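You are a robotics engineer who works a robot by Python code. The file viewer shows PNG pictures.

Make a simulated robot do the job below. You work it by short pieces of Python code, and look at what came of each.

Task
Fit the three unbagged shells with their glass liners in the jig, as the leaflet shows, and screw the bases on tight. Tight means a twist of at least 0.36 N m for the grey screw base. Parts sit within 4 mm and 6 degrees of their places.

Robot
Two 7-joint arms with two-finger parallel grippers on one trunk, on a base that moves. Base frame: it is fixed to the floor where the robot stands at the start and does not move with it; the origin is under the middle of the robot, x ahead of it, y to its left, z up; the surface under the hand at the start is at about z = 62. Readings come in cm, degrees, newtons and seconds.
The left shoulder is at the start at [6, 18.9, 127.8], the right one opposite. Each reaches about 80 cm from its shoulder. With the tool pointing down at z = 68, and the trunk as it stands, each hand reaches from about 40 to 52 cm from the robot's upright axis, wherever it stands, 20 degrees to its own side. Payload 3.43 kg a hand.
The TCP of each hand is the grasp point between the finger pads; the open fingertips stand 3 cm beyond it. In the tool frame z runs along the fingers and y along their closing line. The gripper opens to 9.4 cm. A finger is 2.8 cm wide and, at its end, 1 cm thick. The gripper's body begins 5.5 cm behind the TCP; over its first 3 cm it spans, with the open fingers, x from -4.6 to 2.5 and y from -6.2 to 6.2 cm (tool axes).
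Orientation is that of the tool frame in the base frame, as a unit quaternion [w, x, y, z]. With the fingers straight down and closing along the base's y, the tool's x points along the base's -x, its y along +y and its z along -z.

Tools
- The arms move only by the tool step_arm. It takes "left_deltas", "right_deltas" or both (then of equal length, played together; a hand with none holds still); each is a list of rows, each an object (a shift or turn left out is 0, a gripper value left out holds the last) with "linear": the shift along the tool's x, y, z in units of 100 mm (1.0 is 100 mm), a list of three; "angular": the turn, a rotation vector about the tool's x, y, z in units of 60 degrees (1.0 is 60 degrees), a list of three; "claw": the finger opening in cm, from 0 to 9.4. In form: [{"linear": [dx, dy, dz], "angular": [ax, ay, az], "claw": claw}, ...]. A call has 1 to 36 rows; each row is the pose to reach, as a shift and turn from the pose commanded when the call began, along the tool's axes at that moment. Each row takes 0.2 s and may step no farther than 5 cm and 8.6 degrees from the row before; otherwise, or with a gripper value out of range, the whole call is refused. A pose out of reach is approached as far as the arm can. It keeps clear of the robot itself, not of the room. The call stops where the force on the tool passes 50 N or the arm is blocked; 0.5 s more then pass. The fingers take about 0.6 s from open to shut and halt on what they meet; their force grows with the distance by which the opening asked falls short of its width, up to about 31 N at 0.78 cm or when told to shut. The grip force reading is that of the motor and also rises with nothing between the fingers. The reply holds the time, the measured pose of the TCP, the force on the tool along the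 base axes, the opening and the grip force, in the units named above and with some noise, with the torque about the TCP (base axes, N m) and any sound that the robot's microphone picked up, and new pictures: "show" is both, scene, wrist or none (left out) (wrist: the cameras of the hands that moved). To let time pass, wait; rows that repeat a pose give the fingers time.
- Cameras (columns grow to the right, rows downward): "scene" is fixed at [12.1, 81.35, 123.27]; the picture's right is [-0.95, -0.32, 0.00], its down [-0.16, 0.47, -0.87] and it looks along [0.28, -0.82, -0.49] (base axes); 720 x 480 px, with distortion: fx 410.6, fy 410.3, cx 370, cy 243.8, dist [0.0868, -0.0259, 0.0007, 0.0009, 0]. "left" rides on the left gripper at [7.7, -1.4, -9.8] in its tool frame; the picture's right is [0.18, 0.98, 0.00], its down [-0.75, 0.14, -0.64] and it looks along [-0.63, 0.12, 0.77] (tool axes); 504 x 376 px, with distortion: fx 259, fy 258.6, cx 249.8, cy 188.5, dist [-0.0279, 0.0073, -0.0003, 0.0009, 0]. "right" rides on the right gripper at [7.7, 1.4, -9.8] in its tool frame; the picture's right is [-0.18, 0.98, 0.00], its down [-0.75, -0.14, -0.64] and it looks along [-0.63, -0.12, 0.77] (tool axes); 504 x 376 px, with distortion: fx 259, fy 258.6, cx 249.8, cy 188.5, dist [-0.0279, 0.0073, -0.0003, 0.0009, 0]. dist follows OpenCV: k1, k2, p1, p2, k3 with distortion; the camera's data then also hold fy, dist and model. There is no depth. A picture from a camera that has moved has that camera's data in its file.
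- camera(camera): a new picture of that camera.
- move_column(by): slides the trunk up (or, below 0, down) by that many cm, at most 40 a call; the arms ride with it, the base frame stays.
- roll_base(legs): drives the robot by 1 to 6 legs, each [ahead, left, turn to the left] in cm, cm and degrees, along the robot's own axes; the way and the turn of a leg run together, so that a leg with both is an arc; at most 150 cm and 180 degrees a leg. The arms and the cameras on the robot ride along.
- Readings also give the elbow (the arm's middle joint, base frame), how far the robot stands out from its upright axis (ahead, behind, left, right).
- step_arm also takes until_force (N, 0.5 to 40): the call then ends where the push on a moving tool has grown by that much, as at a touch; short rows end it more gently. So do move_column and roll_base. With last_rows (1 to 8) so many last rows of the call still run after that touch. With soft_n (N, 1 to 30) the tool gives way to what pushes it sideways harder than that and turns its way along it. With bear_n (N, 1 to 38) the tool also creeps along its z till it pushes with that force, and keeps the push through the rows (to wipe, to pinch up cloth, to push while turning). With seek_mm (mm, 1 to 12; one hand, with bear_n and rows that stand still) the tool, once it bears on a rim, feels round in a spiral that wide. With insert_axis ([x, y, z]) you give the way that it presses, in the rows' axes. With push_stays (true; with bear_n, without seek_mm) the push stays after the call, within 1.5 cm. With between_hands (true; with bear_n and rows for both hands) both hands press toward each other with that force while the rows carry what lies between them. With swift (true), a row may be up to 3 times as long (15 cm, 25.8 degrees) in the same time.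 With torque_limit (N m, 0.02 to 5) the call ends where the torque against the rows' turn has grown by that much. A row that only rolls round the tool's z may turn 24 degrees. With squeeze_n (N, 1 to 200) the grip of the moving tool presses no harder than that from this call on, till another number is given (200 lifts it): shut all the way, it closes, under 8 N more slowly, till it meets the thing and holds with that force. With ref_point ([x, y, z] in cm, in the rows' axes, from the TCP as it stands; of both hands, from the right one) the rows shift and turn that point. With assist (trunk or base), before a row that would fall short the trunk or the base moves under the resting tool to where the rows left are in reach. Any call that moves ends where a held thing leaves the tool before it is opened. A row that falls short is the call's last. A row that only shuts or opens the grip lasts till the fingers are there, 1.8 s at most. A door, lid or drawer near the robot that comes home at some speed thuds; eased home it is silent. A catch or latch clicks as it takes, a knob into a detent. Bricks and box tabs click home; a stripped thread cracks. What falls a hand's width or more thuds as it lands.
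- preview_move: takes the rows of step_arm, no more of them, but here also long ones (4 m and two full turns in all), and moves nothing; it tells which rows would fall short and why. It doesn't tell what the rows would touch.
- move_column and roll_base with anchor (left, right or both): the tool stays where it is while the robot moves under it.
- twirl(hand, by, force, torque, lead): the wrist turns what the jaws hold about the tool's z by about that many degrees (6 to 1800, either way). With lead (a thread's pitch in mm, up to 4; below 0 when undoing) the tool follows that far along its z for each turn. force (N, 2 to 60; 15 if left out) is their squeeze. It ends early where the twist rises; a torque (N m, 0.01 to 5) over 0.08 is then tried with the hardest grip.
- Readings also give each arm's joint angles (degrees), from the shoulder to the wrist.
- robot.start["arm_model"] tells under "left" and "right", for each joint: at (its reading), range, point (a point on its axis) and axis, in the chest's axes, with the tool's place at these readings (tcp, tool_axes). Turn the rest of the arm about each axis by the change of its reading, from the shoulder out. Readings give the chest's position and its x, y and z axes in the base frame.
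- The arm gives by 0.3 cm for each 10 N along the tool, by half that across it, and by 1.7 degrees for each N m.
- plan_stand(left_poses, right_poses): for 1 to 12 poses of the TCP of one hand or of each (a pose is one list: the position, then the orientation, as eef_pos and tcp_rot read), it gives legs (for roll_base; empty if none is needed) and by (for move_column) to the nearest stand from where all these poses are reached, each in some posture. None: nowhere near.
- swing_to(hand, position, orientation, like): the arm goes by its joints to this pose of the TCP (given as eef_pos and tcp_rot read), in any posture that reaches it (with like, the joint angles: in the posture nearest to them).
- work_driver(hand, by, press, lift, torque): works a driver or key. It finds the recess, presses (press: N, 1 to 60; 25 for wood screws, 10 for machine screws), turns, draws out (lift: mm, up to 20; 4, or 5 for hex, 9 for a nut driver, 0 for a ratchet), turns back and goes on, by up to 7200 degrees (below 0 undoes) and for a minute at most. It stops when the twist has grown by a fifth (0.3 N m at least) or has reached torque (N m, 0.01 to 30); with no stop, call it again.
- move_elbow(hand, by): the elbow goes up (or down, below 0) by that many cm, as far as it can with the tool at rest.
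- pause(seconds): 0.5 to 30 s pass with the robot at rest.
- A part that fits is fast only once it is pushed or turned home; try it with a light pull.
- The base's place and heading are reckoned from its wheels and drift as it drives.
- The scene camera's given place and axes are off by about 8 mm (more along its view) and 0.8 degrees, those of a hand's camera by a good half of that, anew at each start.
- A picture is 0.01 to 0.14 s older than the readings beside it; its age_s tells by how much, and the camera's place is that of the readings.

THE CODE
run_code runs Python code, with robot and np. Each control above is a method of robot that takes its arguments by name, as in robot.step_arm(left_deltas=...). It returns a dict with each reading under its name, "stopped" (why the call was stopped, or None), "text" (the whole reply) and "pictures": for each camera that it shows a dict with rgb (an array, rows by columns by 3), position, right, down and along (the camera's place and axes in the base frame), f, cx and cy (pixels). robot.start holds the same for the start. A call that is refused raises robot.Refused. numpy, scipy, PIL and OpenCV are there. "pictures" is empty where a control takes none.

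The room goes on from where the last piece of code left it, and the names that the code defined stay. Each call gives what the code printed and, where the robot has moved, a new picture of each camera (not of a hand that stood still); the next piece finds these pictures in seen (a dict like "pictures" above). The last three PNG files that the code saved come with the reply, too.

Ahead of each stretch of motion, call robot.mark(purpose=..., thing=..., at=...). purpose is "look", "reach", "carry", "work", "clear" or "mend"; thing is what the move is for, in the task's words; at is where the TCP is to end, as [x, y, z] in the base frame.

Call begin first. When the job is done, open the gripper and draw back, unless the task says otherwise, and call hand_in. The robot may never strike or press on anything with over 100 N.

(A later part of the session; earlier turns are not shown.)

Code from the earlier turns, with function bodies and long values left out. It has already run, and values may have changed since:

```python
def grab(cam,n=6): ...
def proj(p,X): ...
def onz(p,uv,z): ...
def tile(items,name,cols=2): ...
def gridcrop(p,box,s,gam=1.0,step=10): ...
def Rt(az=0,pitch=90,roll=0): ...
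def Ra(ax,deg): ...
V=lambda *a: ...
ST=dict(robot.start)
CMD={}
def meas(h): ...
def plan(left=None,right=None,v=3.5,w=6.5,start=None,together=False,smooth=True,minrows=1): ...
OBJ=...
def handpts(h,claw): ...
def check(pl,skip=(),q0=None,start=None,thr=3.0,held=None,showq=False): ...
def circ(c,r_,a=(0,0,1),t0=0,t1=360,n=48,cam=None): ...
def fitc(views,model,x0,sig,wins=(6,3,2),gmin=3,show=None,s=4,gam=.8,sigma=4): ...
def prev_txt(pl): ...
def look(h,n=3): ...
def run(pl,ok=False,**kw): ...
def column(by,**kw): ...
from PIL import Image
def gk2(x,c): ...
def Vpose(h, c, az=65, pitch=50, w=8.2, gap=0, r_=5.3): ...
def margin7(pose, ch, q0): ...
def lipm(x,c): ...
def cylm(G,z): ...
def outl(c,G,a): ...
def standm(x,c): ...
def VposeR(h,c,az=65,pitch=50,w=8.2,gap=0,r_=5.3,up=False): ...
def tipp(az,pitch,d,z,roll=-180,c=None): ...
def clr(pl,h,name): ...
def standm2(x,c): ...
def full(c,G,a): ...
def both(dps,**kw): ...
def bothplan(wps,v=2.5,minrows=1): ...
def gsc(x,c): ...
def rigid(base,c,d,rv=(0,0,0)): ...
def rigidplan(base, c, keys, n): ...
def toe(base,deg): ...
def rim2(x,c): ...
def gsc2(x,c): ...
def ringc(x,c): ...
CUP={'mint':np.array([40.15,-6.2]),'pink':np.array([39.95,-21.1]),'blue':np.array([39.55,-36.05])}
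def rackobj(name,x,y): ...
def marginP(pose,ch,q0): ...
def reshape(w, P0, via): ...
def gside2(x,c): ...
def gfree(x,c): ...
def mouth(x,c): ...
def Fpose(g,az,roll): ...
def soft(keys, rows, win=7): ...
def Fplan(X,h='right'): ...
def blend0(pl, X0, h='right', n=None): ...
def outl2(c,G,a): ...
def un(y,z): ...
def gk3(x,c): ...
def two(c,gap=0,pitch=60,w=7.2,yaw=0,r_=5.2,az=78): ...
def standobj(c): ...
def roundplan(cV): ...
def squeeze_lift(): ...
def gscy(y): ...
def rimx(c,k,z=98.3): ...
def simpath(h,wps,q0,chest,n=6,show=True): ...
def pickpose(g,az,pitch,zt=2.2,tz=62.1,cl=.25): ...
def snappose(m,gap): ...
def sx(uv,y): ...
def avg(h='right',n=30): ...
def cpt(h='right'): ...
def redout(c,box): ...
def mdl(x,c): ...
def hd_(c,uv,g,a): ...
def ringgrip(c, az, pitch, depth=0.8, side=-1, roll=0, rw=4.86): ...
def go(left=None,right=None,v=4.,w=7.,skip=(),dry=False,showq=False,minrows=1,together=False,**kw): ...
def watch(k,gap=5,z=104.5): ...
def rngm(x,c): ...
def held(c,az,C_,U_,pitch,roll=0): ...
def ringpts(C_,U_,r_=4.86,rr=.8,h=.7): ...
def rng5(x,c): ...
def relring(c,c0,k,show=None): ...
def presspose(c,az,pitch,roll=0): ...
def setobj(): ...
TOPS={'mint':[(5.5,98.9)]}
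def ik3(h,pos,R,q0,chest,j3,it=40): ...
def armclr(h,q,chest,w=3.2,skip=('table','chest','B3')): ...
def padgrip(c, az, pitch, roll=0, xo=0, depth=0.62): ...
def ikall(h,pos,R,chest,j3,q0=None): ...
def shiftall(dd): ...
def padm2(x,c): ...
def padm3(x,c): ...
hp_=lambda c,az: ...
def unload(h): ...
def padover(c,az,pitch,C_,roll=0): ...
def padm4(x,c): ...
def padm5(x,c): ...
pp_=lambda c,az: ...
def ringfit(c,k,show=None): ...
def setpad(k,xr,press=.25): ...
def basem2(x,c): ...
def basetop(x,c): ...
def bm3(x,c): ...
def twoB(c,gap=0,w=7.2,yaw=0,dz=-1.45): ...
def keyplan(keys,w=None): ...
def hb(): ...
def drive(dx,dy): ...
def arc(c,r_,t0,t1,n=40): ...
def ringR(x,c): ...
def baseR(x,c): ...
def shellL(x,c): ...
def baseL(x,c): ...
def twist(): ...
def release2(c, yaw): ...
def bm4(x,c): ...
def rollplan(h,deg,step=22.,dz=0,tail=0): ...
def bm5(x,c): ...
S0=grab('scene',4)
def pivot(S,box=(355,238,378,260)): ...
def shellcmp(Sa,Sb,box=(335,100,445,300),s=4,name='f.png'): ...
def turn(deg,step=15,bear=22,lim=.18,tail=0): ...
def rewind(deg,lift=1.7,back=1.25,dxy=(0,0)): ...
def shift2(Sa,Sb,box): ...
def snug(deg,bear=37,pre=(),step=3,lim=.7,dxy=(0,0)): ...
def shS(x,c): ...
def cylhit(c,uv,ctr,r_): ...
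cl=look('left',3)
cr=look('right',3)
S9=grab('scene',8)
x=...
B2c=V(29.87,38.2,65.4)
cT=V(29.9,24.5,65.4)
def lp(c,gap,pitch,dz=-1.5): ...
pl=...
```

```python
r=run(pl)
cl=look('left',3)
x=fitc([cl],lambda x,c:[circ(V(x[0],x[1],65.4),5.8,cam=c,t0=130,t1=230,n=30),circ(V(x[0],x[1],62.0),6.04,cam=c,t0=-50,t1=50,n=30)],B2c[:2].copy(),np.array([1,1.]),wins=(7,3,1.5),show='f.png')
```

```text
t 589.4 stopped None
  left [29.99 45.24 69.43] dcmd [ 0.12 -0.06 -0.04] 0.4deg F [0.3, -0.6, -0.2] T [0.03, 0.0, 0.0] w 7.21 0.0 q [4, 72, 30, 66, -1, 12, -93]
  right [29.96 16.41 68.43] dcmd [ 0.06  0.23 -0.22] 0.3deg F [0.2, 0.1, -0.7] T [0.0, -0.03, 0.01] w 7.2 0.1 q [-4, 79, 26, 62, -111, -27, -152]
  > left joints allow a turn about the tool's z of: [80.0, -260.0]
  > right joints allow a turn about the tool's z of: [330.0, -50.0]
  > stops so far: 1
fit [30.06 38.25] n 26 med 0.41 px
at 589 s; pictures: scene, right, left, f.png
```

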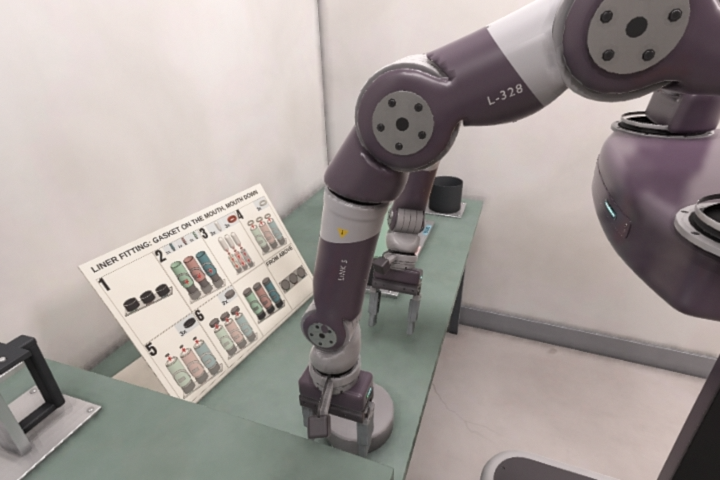

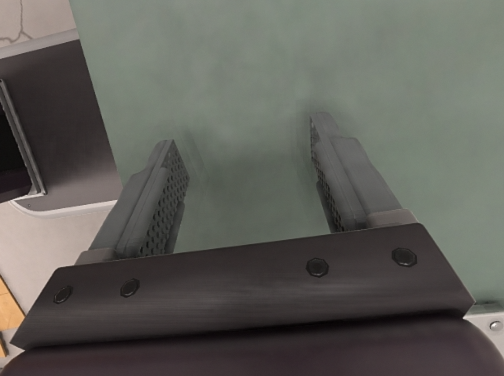

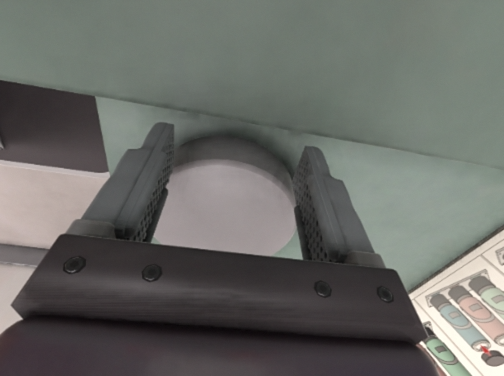

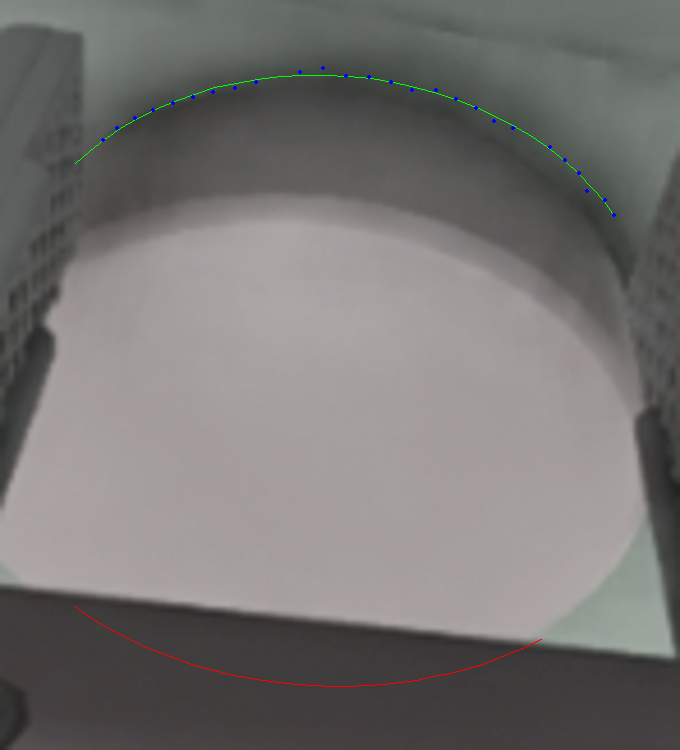

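```python
B2c=V(29.95,38.15,65.4); cT=V(29.95,24.5,65.4)
def mix(t): return B2c+(cT-B2c)*t
LW=[lp(B2c+V(0,0,.3),.7,90),lp(mix(.1),0,90),lp(mix(.3),0,87),lp(mix(.6),0,78),lp(mix(.93)+V(0,0,-.05),0,66),twoB(cT+V(0,0,-.1),-.2)['left']]
RW=[twoB(cT+V(0,0,z),g)['right'] for z,g in((1.6,1),(.6,.9),(.1,.8),(-.1,.6),(-.1,.2),(-.1,-.2))]
pl=plan(left=LW,right=RW,v=1.4,w=2.6,together=True)
q=check(pl,showq=3,skip=('B2',)); print(prev_txt(pl))
```

```text
left 0 [30. 45. 69.] [  3.  74.  29.  64.  -1.  13. -93.] 0.0 0.0
right 0 [30. 16. 68.] [  -4.   80.   25.   62. -112.  -27. -151.] 0.0 0.0
left 3 [30. 43. 67.] [  0.  78.  28.  61.  -0.  13. -90.] 0.0 0.0
right 3 [30. 16. 67.] [  -3.   84.   24.   59. -113.  -27. -151.] 0.0 0.0
left 6 [30. 39. 67.] [  -3.   78.   30.   58.   21.   14. -108.] 0.0 0.0
right 6 [30. 16. 66.] [  -4.   86.   23.   58. -113.  -27. -150.] 0.0 0.0
left 9 [30. 36. 66.] [  -3.   76.   38.   50.   41.   20. -126.] 0.0 0.0
right 9 [30. 17. 66.] [  -4.   86.   23.   57. -113.  -27. -150.] 0.0 0.0
left 12 [30. 34. 66.] [  -2.   78.   42.   42.   53.   27. -137.] 0.0 0.0
right 12 [30. 17. 66.] [  -4.   86.   23.   57. -113.  -27. -150.] 0.0 0.0
left 15 [30. 32. 66.] [  -4.   79.   42.   39.   58.   30. -139.] 0.0 0.0
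right 15 [30. 17. 66.] [  -5.   86.   23.   57. -113.  -27. -149.] 0.0 0.0
rows 16 ikerr {'left': [0.0, 0.0], 'right': [0.0, 0.0]} near {('left', 'hand', 'table2'): (-0.3, 11), ('left', 'hand', 'table'): (0.8, 14), ('right', 'hand', 'table'): (0.8, 7)}
every row is in reach
at 589 s; pictures: scene
```

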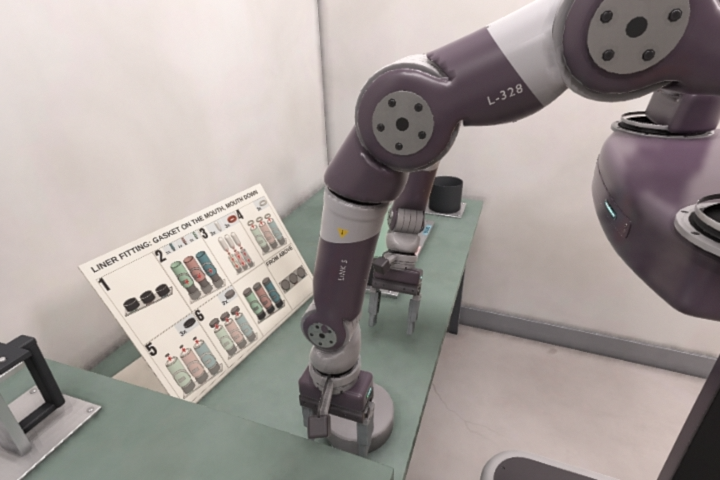

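```python
cT=V(29.95,23.5,65.4)
LW=[lp(B2c+V(0,0,.3),.7,90),lp(mix(.1),0,90),lp(mix(.4),0,88),lp(mix(.7),0,80),lp(mix(.95)+V(0,0,-.05),0,66),twoB(cT+V(0,0,-.1),-.2)['left']]
RW=[twoB(cT+V(0,0,z),g)['right'] for z,g in((1.6,1),(.6,.9),(.1,.8),(-.1,.6),(-.1,.2),(-.1,-.2))]
pl=plan(left=LW,right=RW,v=1.5,w=3.0,together=True)
q=check(pl,skip=('B2',)); print(prev_txt(pl))
hp=handpts('left',7.2); out=[]
for p,R in zip(*pl['left'][:2]):
    X=hp[:,:3]@R.T+p; d=np.hypot(np.maximum(0,49.7-X[:,1]),np.maximum(0,X[:,2]-71.7))-hp[:,3]; out.append(round(float(d.min()),1))
print(out)
```

```text
rows 16 ikerr {'left': [0.0, 0.0], 'right': [0.0, 0.0]} near {('left', 'hand', 'table2'): (1.0, 1), ('left', 'hand', 'table'): (0.8, 14), ('right', 'hand', 'table'): (0.8, 8)}
every row is in reach
[3.0, 2.7, 3.1, 3.8, 3.7, 3.7, 3.8, 4.0, 4.0, 4.0, 3.8, 3.5, 3.3, 3.4, 4.1, 4.5]
at 589 s; pictures: scene
```

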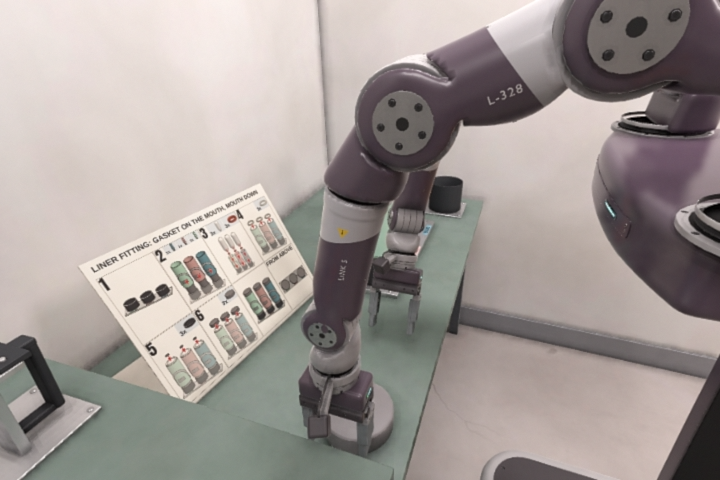

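```python
robot.mark(purpose='carry',thing='second grey screw base',at=[float(v) for v in LW[-1][0]])
r=run(pl,ok=True)
cl=look('left',3); cr=look('right',3)
print(hb()); xb=fitc([cr],baseR,cT,np.array([.4,.4,.05]),wins=(5,3,1.5),show='f2.png')
```

```text
t 593.0 stopped None
  left [30.08 30.72 65.99] dcmd [0.13 0.1  0.04] 0.4deg F [-1.8, 5.9, 0.3] T [0.11, -0.01, 0.04] w 7.2 0.6 q [-5, 78, 46, 37, 58, 30, -138]
  right [30.12 16.12 66.14] dcmd [ 0.17 -0.26  0.19] 0.1deg F [1.2, -5.6, 0.0] T [-0.12, -0.01, -0.2] w 7.21 0.7 q [-4, 85, 24, 58, -113, -27, -150]
  > left joints allow a turn about the tool's z of: [50.0, -330.0]
  > right joints allow a turn about the tool's z of: [330.0, -50.0]
  > stops so far: 1
[30.1  23.42 65.56]
fit [30.13 23.42 65.47] n 53 med 0.04 px
at 593 s; pictures: scene, right, left, f2.png
```

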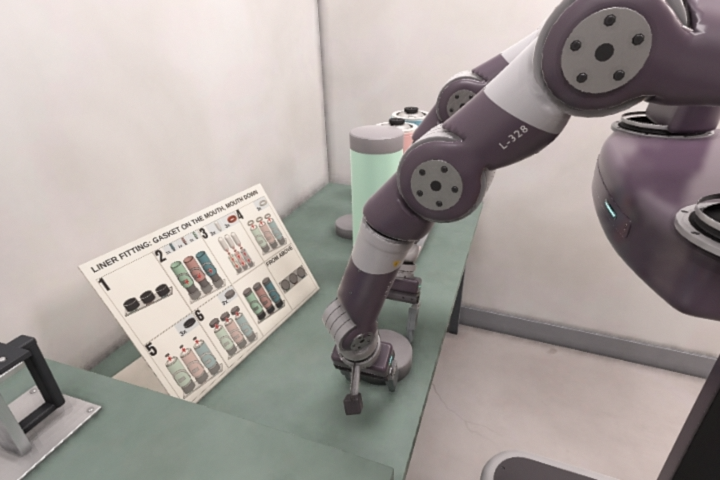

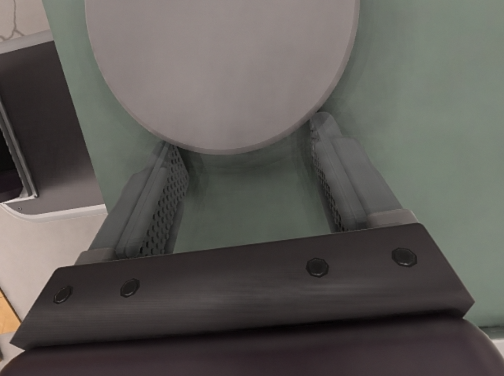

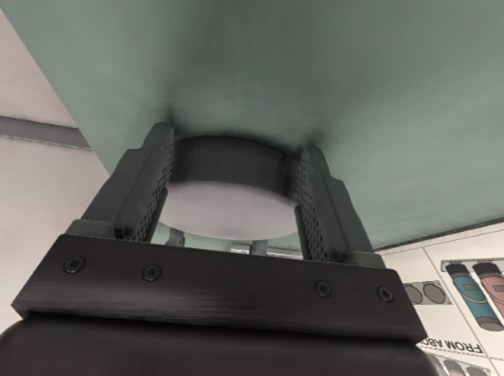

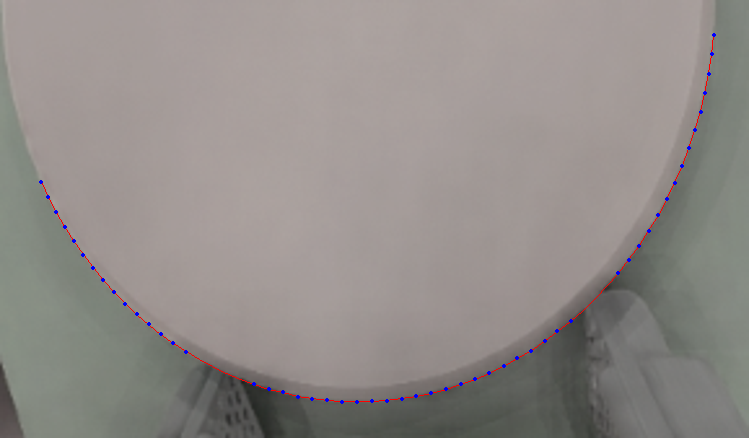

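```python
def grablift(c,top=106.2,dxy=(0,0),n=17):
    B0={h:CMD[h] for h in CMD}; z=top-c[2]
    a=keyplan([B0]*4+[rigid(B0,c,(0,0,.15)),rigid(B0,c,(0,0,.5))]); B1={h:(a[h][0][-1],a[h][1][-1]) for h in a}
    b=rigidplan(B1,c,[((dxy[0]*.3,dxy[1]*.3,5),(0,0,0)),((dxy[0],dxy[1],z-.5),(0,0,0))],n)
    return {h:tuple(np.r_[a[h][i],b[h][i]] for i in range(3)) for h in a}
OBJ.pop('B2',None)
pl=grablift(V(30.1,23.42,65.4)); check(pl,showq=7); t=prev_txt(pl); print(t); assert 'every row' in t
robot.mark(purpose='carry',thing='second grey screw base',at=[40.0,-12.6,102.0])
r=run(pl,between_hands=True,bear_n=18,ok=True); print(hb())
cl=look('left',3); cr=look('right',3)
xb=fitc([cr],baseR,hb(),np.array([.4,.4,.2]),wins=(5,3,1.5)); xl=fitc([cl],baseL,hb(),np.array([.4,.4,.2]),wins=(4,2,1.5),show='f2.png')
```

```text
left 0 [30. 31. 66.] [  -5.   79.   44.   37.   57.   30. -137.] 0.0 0.0
right 0 [30. 16. 66.] [  -3.   86.   23.   58. -114.  -28. -149.] 0.0 0.0
left 7 [30. 31. 69.] [  -5.   71.   48.   41.   57.   30. -137.] 0.0 0.0
right 7 [30. 16. 69.] [  -3.   79.   26.   62. -113.  -27. -151.] 0.0 0.0
left 14 [30. 31. 88.] [  -5.   31.   52.   70.   49.   34. -127.] 0.0 0.0
right 14 [30. 16. 88.] [  -3.   45.   24.   92. -123.  -31. -139.] 0.0 0.0
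left 21 [ 30.  31. 106.] [  -5.   12.   37.   85.   34.   50. -107.] 0.0 0.0
right 21 [ 30.  16. 106.] [  -3.   25.   10.  102. -144.  -47. -113.] 0.0 0.0
left 22 [ 30.  31. 107.] [  -5.   12.   36.   85.   33.   50. -107.] 0.0 0.0
right 22 [ 30.  16. 107.] [  -3.   25.   10.  102. -145.  -47. -112.] 0.0 0.0
rows 23 ikerr {'left': [0.0, 0.0], 'right': [0.0, 0.0]} near {('left', 'hand', 'table'): (0.8, 0), ('left', 'hand', 'table2'): (2.9, 0), ('right', 'hand', 'table'): (1.0, 3)}
every row is in reach
t 598.1 stopped None
  left [ 29.96  30.77 107.  ] dcmd [-0.12  0.05  0.21] 0.8deg F [-1.2, 17.4, -0.3] T [0.36, 0.01, 0.07] w 7.25 1.7 q [-5, 8, 42, 82, 32, 51, -105]
  right [ 30.1   16.2  106.76] dcmd [-0.02  0.08 -0.18] 0.8deg F [2.1, -17.3, -0.3] T [-0.42, -0.02, -0.19] w 7.25 2.0 q [-4, 23, 12, 102, -146, -47, -110]
  > left joints allow a turn about the tool's z of: [70.0, -280.0]
  > right joints allow a turn about the tool's z of: [280.0, -60.0]
  > stops so far: 1
[ 30.03  23.48 106.38]
fit [ 29.98  23.64 106.01] n 51 med 0.20 px
fit [ 30.04  23.35 106.17] n 59 med 0.08 px
at 598 s; pictures: scene, right, left, f2.png
```

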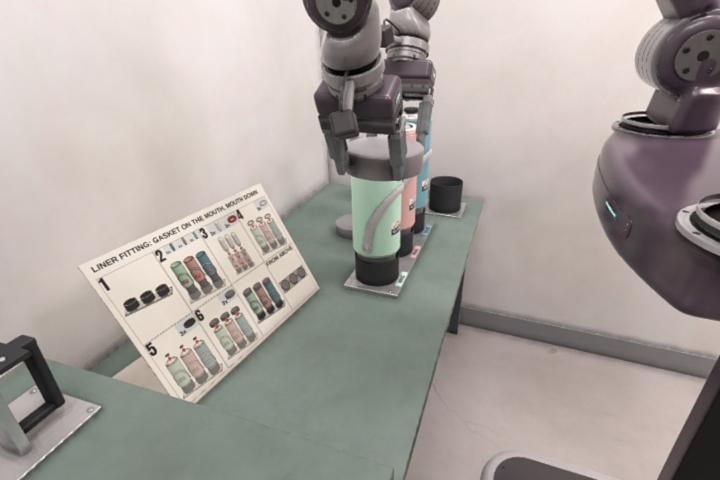

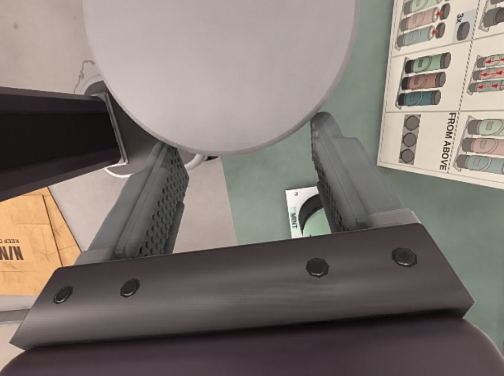

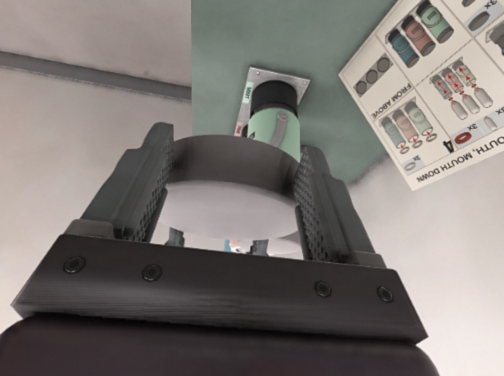

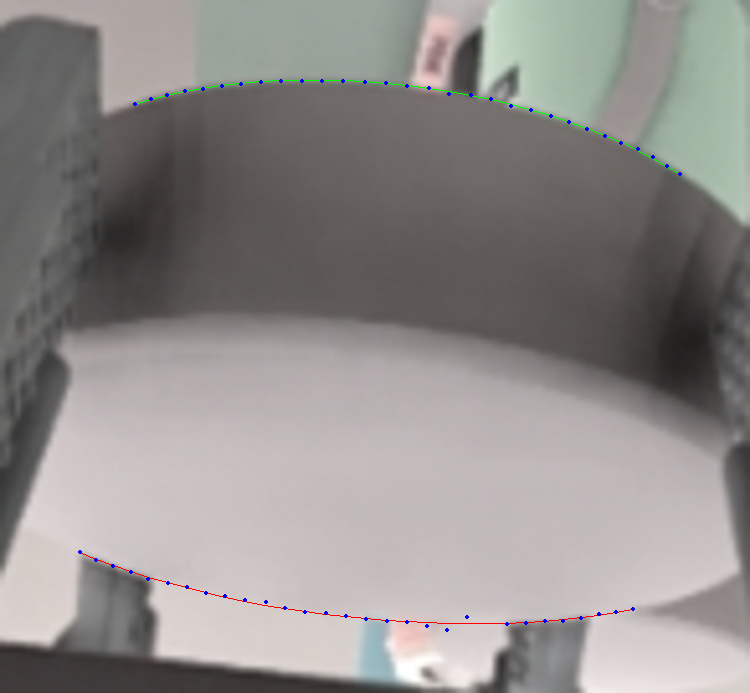

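```python
HOFF=V(0,0,106.15-(meas('left')[0][2]+meas('right')[0][2])/2); print(HOFF)
d=CUP['pink']+np.array([0,4.6])-hb()[:2]; print(d)
r=drive(*d)
cl=look('left',3); cr=look('right',3); print(hb())
xr=fitc([cr],ringR,np.r_[CUP['pink'],98.75],np.array([.8,.8,.05]),wins=(10,5,1.5),show='f1.png')
xb=fitc([cr],baseR,hb(),np.array([.4,.4,.05]),wins=(5,3,1.5))
xs=fitc([cl],shellL,np.r_[xr[:2],97.75],np.array([.5,.5,.1]),wins=(5,3,1.5),show='f3.png')
xl=fitc([cl],baseL,hb(),np.array([.4,.4,.2]),wins=(4,2,1.5))
```

```text
[ 0.    0.   -0.73]
[  9.97 -38.75]
t 612.4 stopped None
  left [ 39.55  -7.24 106.89] dcmd [0. 0. 0.] 0.0deg F [-1.3, 18.0, -0.5] T [0.36, -0.02, 0.06] w 7.25 2.1 q [-5, 8, 42, 82, 32, 51, -105]
  right [ 39.63 -21.77 106.84] dcmd [0. 0. 0.] 0.0deg F [1.2, -17.4, -1.2] T [-0.39, 0.01, -0.22] w 7.25 1.8 q [-4, 23, 12, 102, -146, -47, -110]
  > stops so far: 1
[-5.6, -14.16, -0.1] [-5.54, -14.21, 117.31]
[ 39.59 -14.5  106.14]
fit [ 39.97 -20.28  98.68] n 77 med 0.13 px
fit [ 39.64 -14.56 106.16] n 49 med 0.04 px
fit [ 39.98 -20.03  97.91] n 36 med 0.34 px
fit [ 39.63 -14.54 106.14] n 57 med 0.08 px
at 612 s; pictures: scene, right, left, f1.png, f3.png
```

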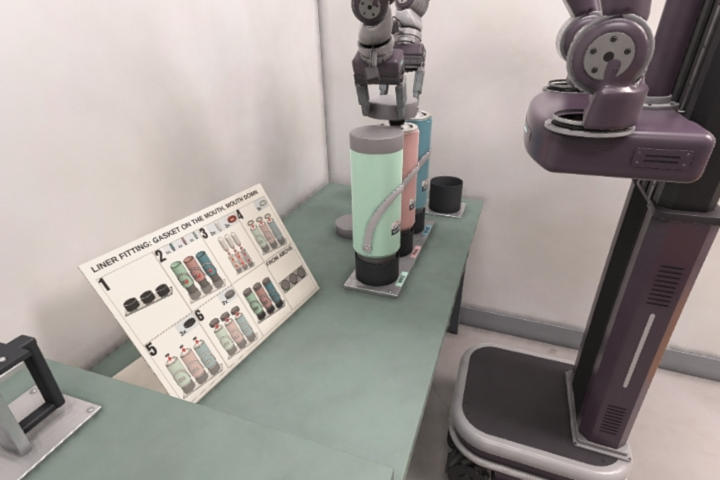

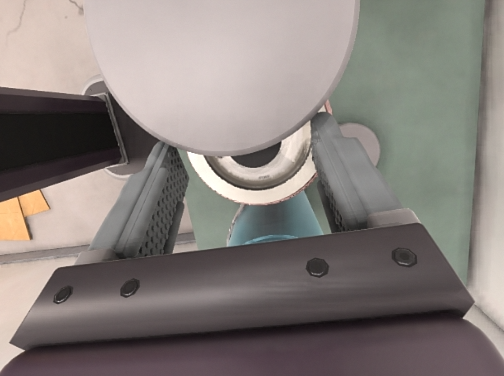

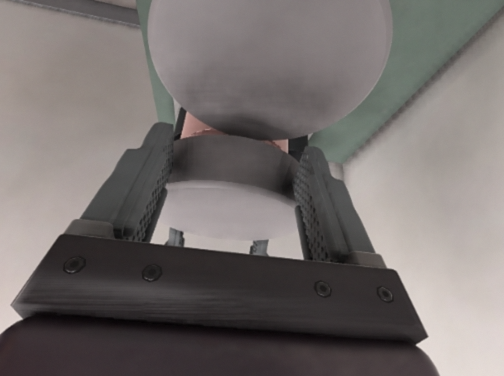

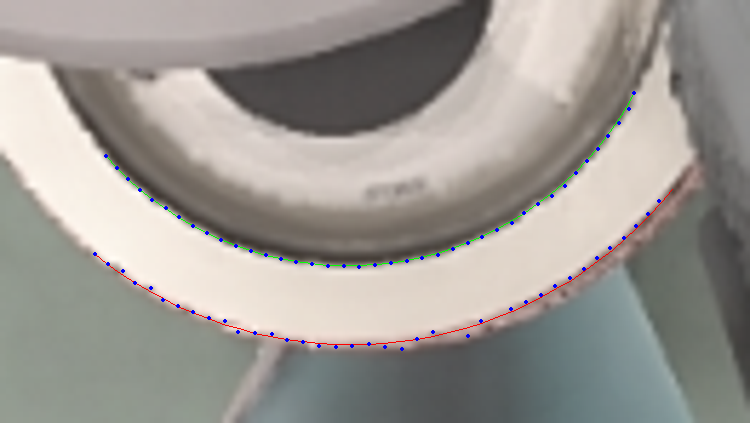

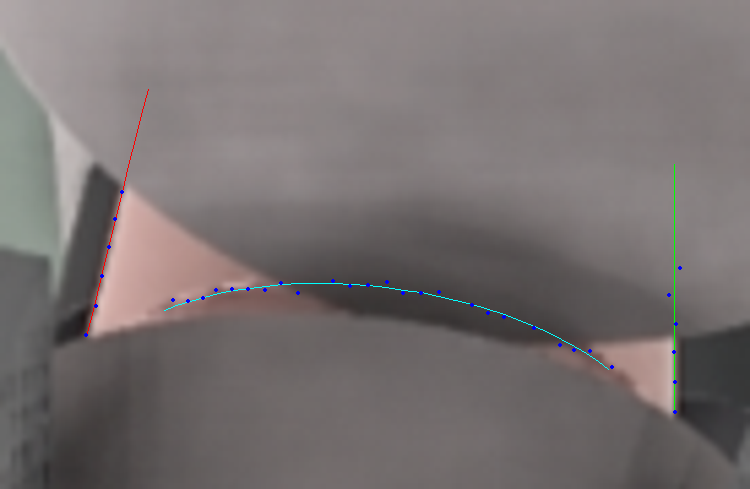

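```python
xm=fitc([cl],lambda x,c:[arc(V(x[0],x[1],100.9),5.95,-175,-5,50)],np.array([40.4,-4.9]),np.array([.7,.7]),wins=(10,5,1.5),show='f1.png')
dd=V(.35,-5.65,0); tgt=hb()+dd; shiftall(np.r_[tgt[:2]-CUP['pink'],0]); CUP['mint']=xm.copy(); setobj(); print(CUP)
B0={h:CMD[h] for h in CMD}; dz=102.3-hb()[2]
pl=rigidplan(B0,hb(),[(dd*.65,(0,0,0)),(dd*.98+V(0,0,-1.4),(0,0,0)),(dd+V(0,0,dz),(0,0,0))],9)
check(pl,skip=('pinkJ',)); print(prev_txt(pl))
for a in(0,-6,-10,-14):
    T=rigid(B0,hb(),dd+V(0,0,dz-.9),(0,0,a)); p2={h:(np.array([T[h][0]]),np.array([T[h][1]]),np.array([7.2])) for h in T}; print(a,end=' '); q=check(p2,skip=('pinkJ',)); print(q['left'].round(0))
```

```text
fit [40.24 -5.11] n 49 med 0.08 px
{'mint': array([40.24, -5.11]), 'pink': array([ 39.94, -20.16]), 'blue': array([ 39.58, -34.84])}
rows 9 ikerr {'left': [0.0, 0.0], 'right': [0.0, 0.0]} near {('left', 'hand', 'mintJ'): (1.9, 8), ('right', 'hand', 'blueJ'): (2.8, 8)}
every row is in reach
0 rows 1 ikerr {'left': [0.0, 0.0], 'right': [0.0, 0.0]} near {('left', 'hand', 'mintJ'): (1.5, 0), ('right', 'hand', 'blueJ'): (2.3, 0)}
[ -13.   15.   43.   78.   36.   43. -103.]
-6 rows 1 ikerr {'left': [0.0, 0.0], 'right': [0.0, 0.0]} near {('left', 'hand', 'mintJ'): (1.2, 0), ('right', 'hand', 'blueJ'): (1.9, 0)}
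[ -13.   19.   41.   75.   34.   47. -106.]
-10 rows 1 ikerr {'left': [0.0, 0.0], 'right': [0.0, 0.0]} near {('left', 'hand', 'mintJ'): (0.7, 0), ('right', 'hand', 'blueJ'): (1.6, 0)}
[ -13.   21.   40.   73.   33.   50. -109.]
-14 rows 1 ikerr {'left': [0.0, 0.0], 'right': [0.0, 0.0]} near {('left', 'hand', 'mintJ'): (0.4, 0), ('right', 'hand', 'blueJ'): (1.3, 0)}
[ -13.   24.   37.   71.   31.   53. -111.]
at 612 s; pictures: scene, f1.png
```

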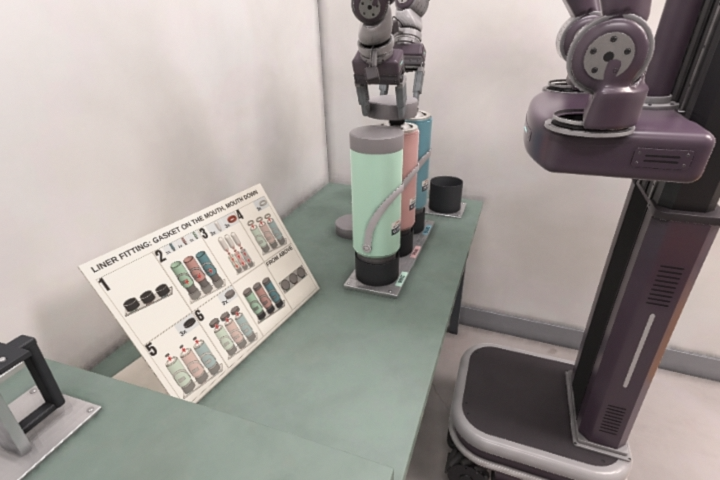

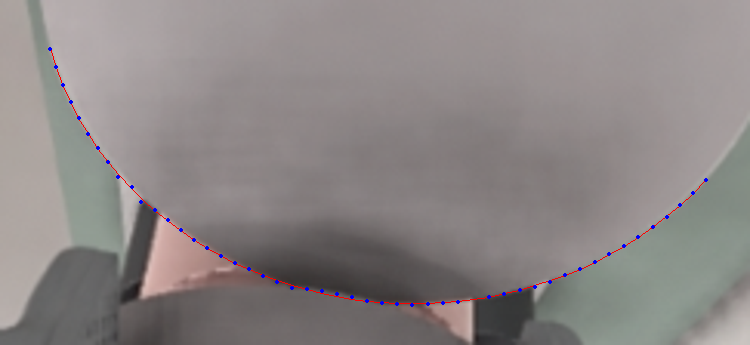

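```python
r=run(pl,between_hands=True,bear_n=16,ok=True); print(hb())
cl=look('left',3); cr=look('right',3)
Image.fromarray(cl['rgb']).crop((150,90,330,260)).resize((900,850),Image.BICUBIC).save('f3.png')
xl=fitc([cl],baseL,hb(),np.array([.4,.4,.2]),wins=(4,2,1.5))
```

```text
t 614.5 stopped None
  left [ 39.94 -12.97 103.05] dcmd [ 0.04 -0.08 -0.  ] 0.2deg F [0.9, 14.2, 0.2] T [0.34, 0.02, 0.1] w 7.22 1.8 q [-13, 13, 43, 79, 36, 44, -102]
  right [ 40.06 -27.5  102.88] dcmd [ 0.08 -0.08 -0.12] 0.5deg F [-0.5, -14.7, -0.8] T [-0.3, -0.02, 0.05] w 7.21 1.2 q [4, 27, 15, 100, -144, -46, -121]
  > left joints allow a turn about the tool's z of: [70.0, -280.0]
  > right joints allow a turn about the tool's z of: [290.0, -50.0]
  > stops so far: 1
[ 40.   -20.23 102.24]
fit [ 39.99 -19.98 102.24] n 57 med 0.15 px
at 615 s; pictures: scene, right, left, f3.png
```

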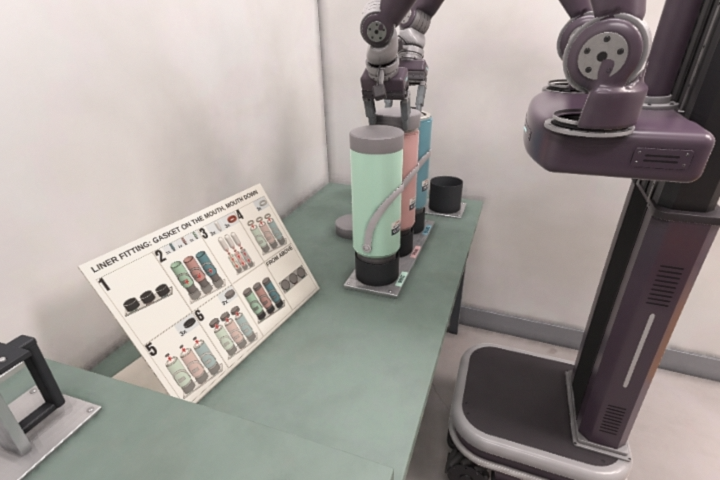

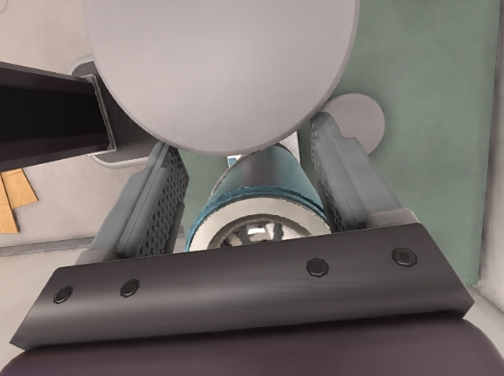

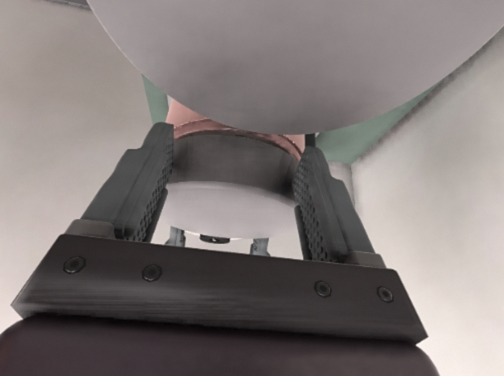

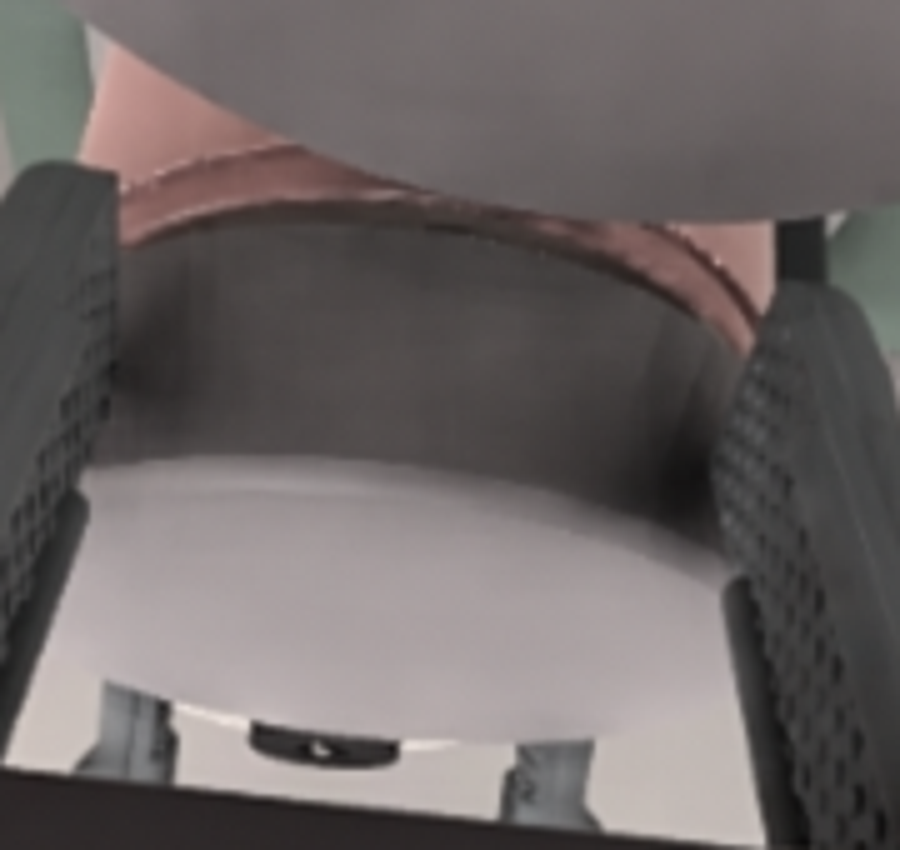

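```python
def shellL2(x,c): return [circ(V(x[0],x[1],97.76),5.95,cam=c,t0=-42,t1=-14,n=16),circ(V(x[0],x[1],97.76),5.95,cam=c,t0=14,t1=52,n=20)]
for sg in(1,-1):
    f=lambda x,c:[circ(V(x[0],x[1],97.76),5.95,cam=c,t0=-42*sg,t1=-17*sg,n=16),circ(V(x[0],x[1],97.76),5.95,cam=c,t0=38*sg,t1=55*sg,n=12)]
    print(proj(cl,f(CUP['pink'],cl)[0])[[0,-1]].round(0),proj(cl,f(CUP['pink'],cl)[1])[[0,-1]].round(0))
for uv in((174,129),(190,122.5),(208,119),(285,136),(295,145),(302,154)):
    X=onz(cl,uv,97.76); print(uv,X.round(2),np.linalg.norm(X[:2]-hb()[:2]).round(2))
```

```text
[[292. 143.]
 [263. 126.]] [[179. 125.]
 [164. 134.]]
[[175. 127.]
 [208. 119.]] [[288. 140.]
 [300. 152.]]
(174, 129) [ 35.65 -16.23  97.76] 5.91
(190, 122.5) [ 36.75 -15.25  97.76] 5.95
(208, 119) [ 37.89 -14.6   97.76] 6.02
(285, 136) [ 43.01 -14.94  97.76] 6.09
(295, 145) [ 43.98 -15.72  97.76] 6.02
(302, 154) [ 44.84 -16.64  97.76] 6.02
at 615 s; pictures: none, as the robot has not moved
```

```python
S0p=grab('scene',8)
B0={h:CMD[h] for h in CMD}; c=hb(); z1=101.5-c[2]
keys=[rigid(B0,c,(.05,.03,z),(0,0,a)) for z,a in((z1*.2,0),(z1*.55,0),(z1*.9,0),(z1-.15,0),(z1-.3,-1),(z1-.33,-3),(z1-.33,-5),(z1-.33,-6),(z1-.33,-6),(z1-.33,-6))]
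r=run(keyplan(keys),between_hands=True,bear_n=16,ok=True); print(hb(),twist())
cl=look('left',3); Image.fromarray(cl['rgb']).crop((150,90,330,260)).resize((900,850),Image.BICUBIC).save('f3.png')
```

```text
t 616.7 stopped None
  left [ 40.76 -12.96 102.15] dcmd [0.01 0.01 0.17] 0.3deg F [1.8, 16.5, 2.0] T [0.27, 0.05, -0.01] w 7.27 2.5 q [-12, 18, 42, 75, 34, 47, -107]
  right [ 39.22 -27.47 102.06] dcmd [-0.13 -0.03  0.25] 0.0deg F [-1.0, -15.9, 4.3] T [-0.2, -0.04, -0.01] w 7.29 2.1 q [4, 25, 17, 104, -140, -41, -121]
  > left_mean force: [1.24, 15.8, 1.41]
  > right_mean force: [-1.36, -15.84, 4.31]
  > left joints allow a turn about the tool's z of: [70.0, -280.0]
  > right joints allow a turn about the tool's z of: [290.0, -50.0]
  > stops so far: 1
[ 39.99 -20.21 101.38] 0.0349979999999999
at 617 s; pictures: scene, right, left, f3.png
```

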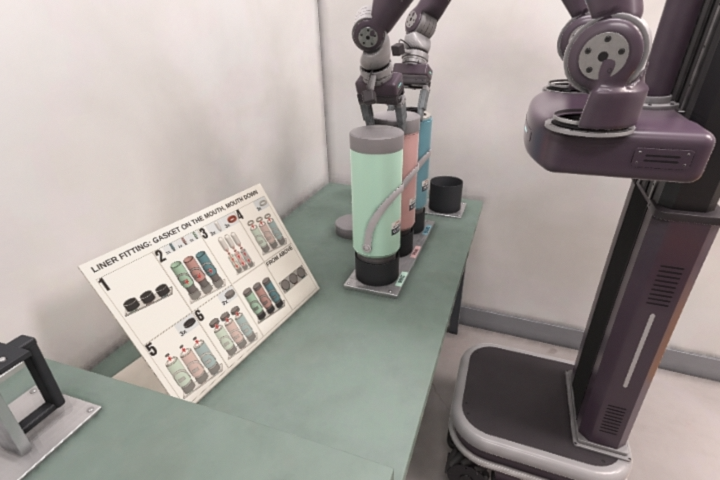

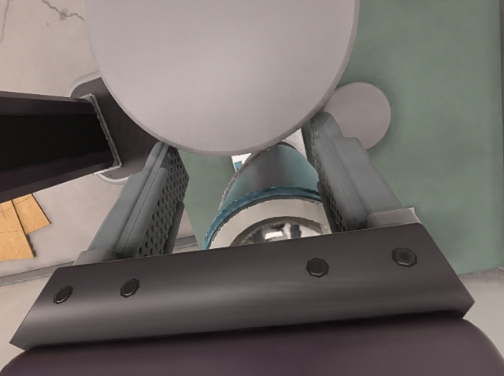

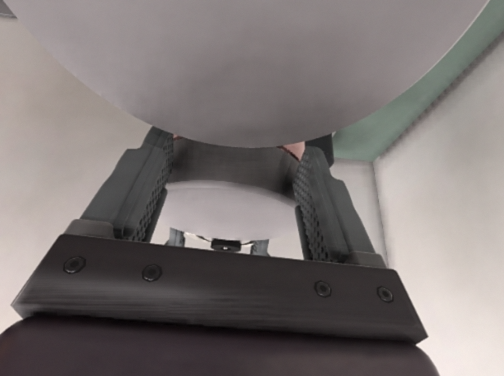

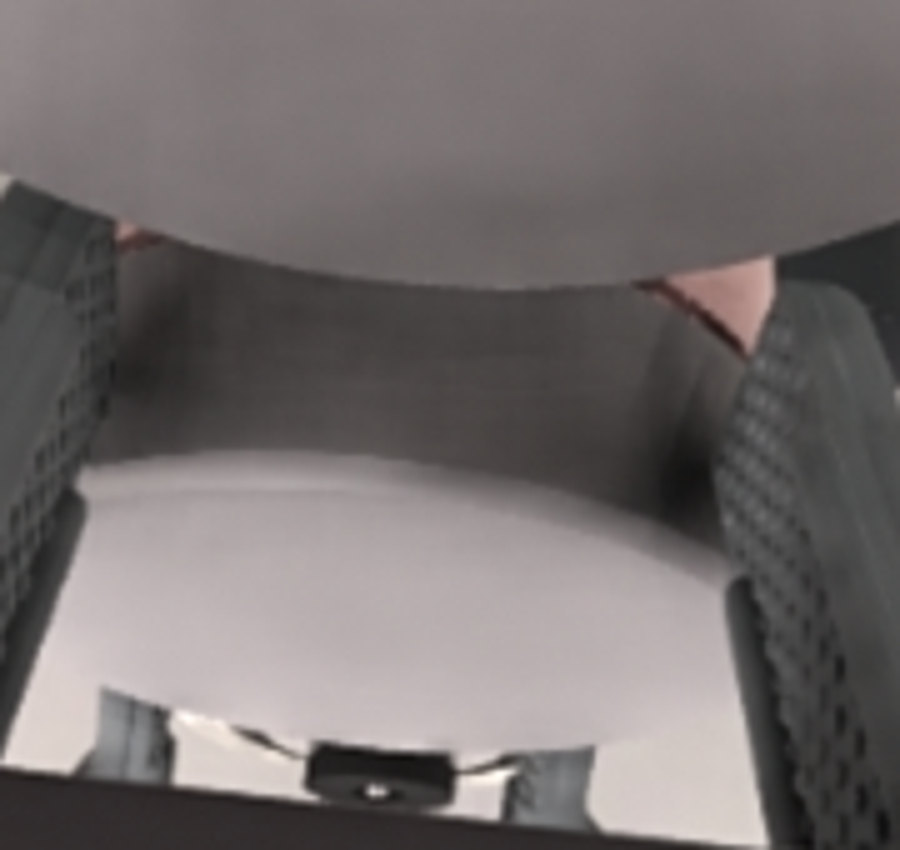

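```python
def release2(c,yaw):
    B0={h:CMD[h] for h in CMD}; u=Ra('z',yaw)@V(0,1,0)
    keys=[{h:(B0[h][0]+s*u*g+V(0,0,z),B0[h][1],w) for h,s in(('left',1),('right',-1))} for g,z,w in((.1,.15,8.4),(.3,.25,8.4),(.6,.35,8.4),(.8,.7,8.4),(.9,1.4,8.4))]
    return run(keyplan(keys))
cB=hb().copy()
robot.mark(purpose='clear',thing='second grey screw base',at=[40.8,-12.4,108.5])
r=release2(cB,-6)
column(5)
cl=look('left',3); cr=look('right',3)
x=fitc([cr,cl],bm4,cB,np.array([.4,.4,.2]),wins=(5,3,1.5),show='f.png')
print(fitc([cr],bm4,x,np.array([.4,.4,.02]),wins=(5,3,1.5)), fitc([cl],bm4,x,np.array([.4,.4,.02]),wins=(5,3,1.5)))
```

```text
t 618.7 stopped None
  left [ 41.04 -12.58 103.33] dcmd [ 0.19 -0.52 -0.22] 0.5deg F [-0.3, -0.1, 0.9] T [0.01, 0.01, -0.02] w 8.37 0.0 q [-12, 16, 42, 75, 34, 49, -107]
  right [ 39.12 -27.8  103.2 ] dcmd [-0.01  0.57 -0.26] 0.5deg F [-1.0, -0.5, 0.0] T [-0.01, 0.02, 0.0] w 8.39 0.1 q [5, 24, 16, 104, -141, -43, -120]
  > left joints allow a turn about the tool's z of: [70.0, -280.0]
  > right joints allow a turn about the tool's z of: [290.0, -50.0]
  > stops so far: 1
t 619.9 stopped None
  left [ 40.97 -12.5  108.34] dcmd [0. 0. 0.] 0.0deg F [-0.7, -0.2, 0.1] T [0.02, -0.01, 0.0] w 8.37 0.1 q [-12, 17, 41, 75, 34, 49, -107]
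  right [ 39.03 -27.97 108.05] dcmd [0. 0. 0.] 0.0deg F [0.1, 0.0, 0.4] T [-0.01, -0.02, 0.01] w 8.39 0.0 q [5, 24, 16, 104, -141, -42, -120]
  > stops so far: 1
fit [ 39.91 -20.31 101.43] n 88 med 0.19 px
fit [ 39.91 -20.31 101.46] n 56 med 0.04 px
fit [ 40.11 -20.15 101.47] n 36 med 0.12 px
[ 39.91 -20.31 101.46] [ 40.11 -20.15 101.47]
at 620 s; pictures: scene, right, left, f.png
```

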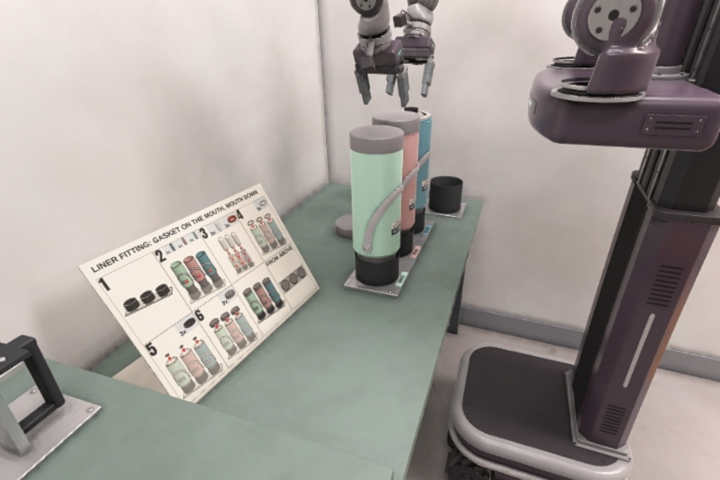

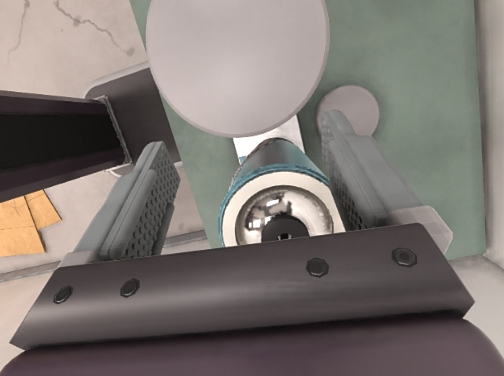

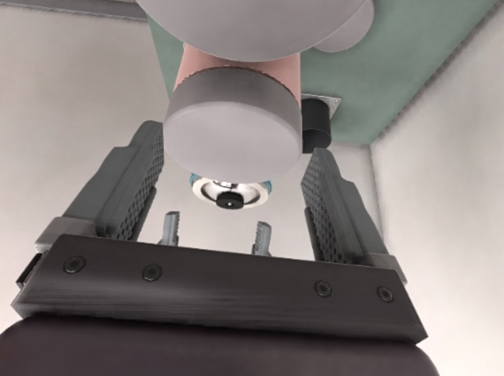

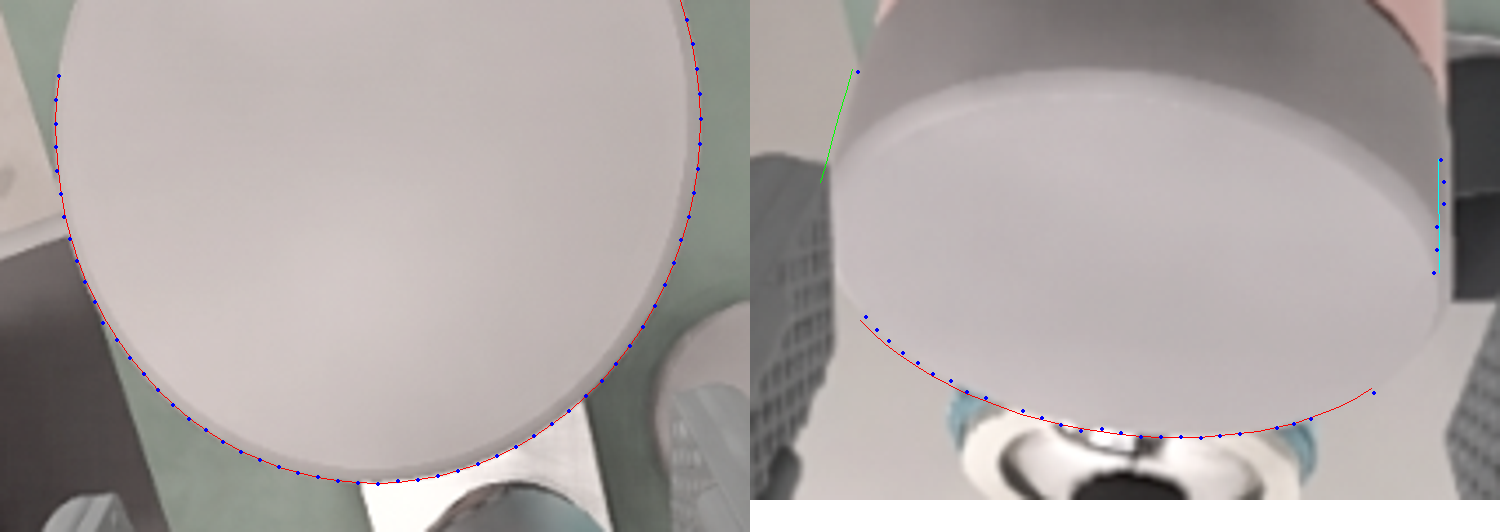

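```python
S0p=grab('scene',8); gridcrop(S0p,(385,170,440,240),14,step=5).save('g.png')
cB=V(40.06,-20.2,101.46); TOPS['pink']=[(6.05,101.5)]; CUP['pink']=cB[:2].copy(); setobj()
ch=np.array(ST['chest position'])
pl=plan(left=[(V(40.7,-15.5,108),Rt(-96,78,-18),8.4),(cB+V(0,0,3+1.0),Rt(-96,90,-45),8.4)],right=[(V(36,-39.5,109),Rt(90,65,-180),8.4)],v=3.5,w=8)
q=check(pl,showq=3); print(prev_txt(pl))
```

```text
left 0 [ 41. -13. 108.] [ -13.   18.   40.   75.   32.   48. -102.] 0.0 0.0
right 0 [ 39. -29. 108.] [   7.   24.   17.  104. -141.  -43. -122.] 0.0 0.0
left 3 [ 41. -16. 108.] [-23.  24.  32.  76.  13.  47. -61.] 0.0 0.0
right 3 [ 38. -34. 109.] [  14.   24.   16.  104. -145.  -47. -128.] 0.0 0.0
left 6 [ 40. -20. 106.] [-31.  32.  27.  72.   1.  49. -23.] 0.0 0.0
right 6 [ 36. -39. 109.] [  22.   25.   15.  103. -150.  -51. -134.] 0.0 0.0
left 7 [ 40. -20. 105.] [-32.  33.  26.  72.  -0.  49. -19.] 0.0 0.0
right 7 [ 36. -40. 109.] [  23.   25.   15.  103. -150.  -52. -135.] 0.0 0.0
rows 8 ikerr {'left': [0.0, 0.0], 'right': [0.0, 0.0]} near {('left', 'hand', 'pinkJ'): (1.0, 7)}
every row is in reach
at 620 s; pictures: scene, g.png
```

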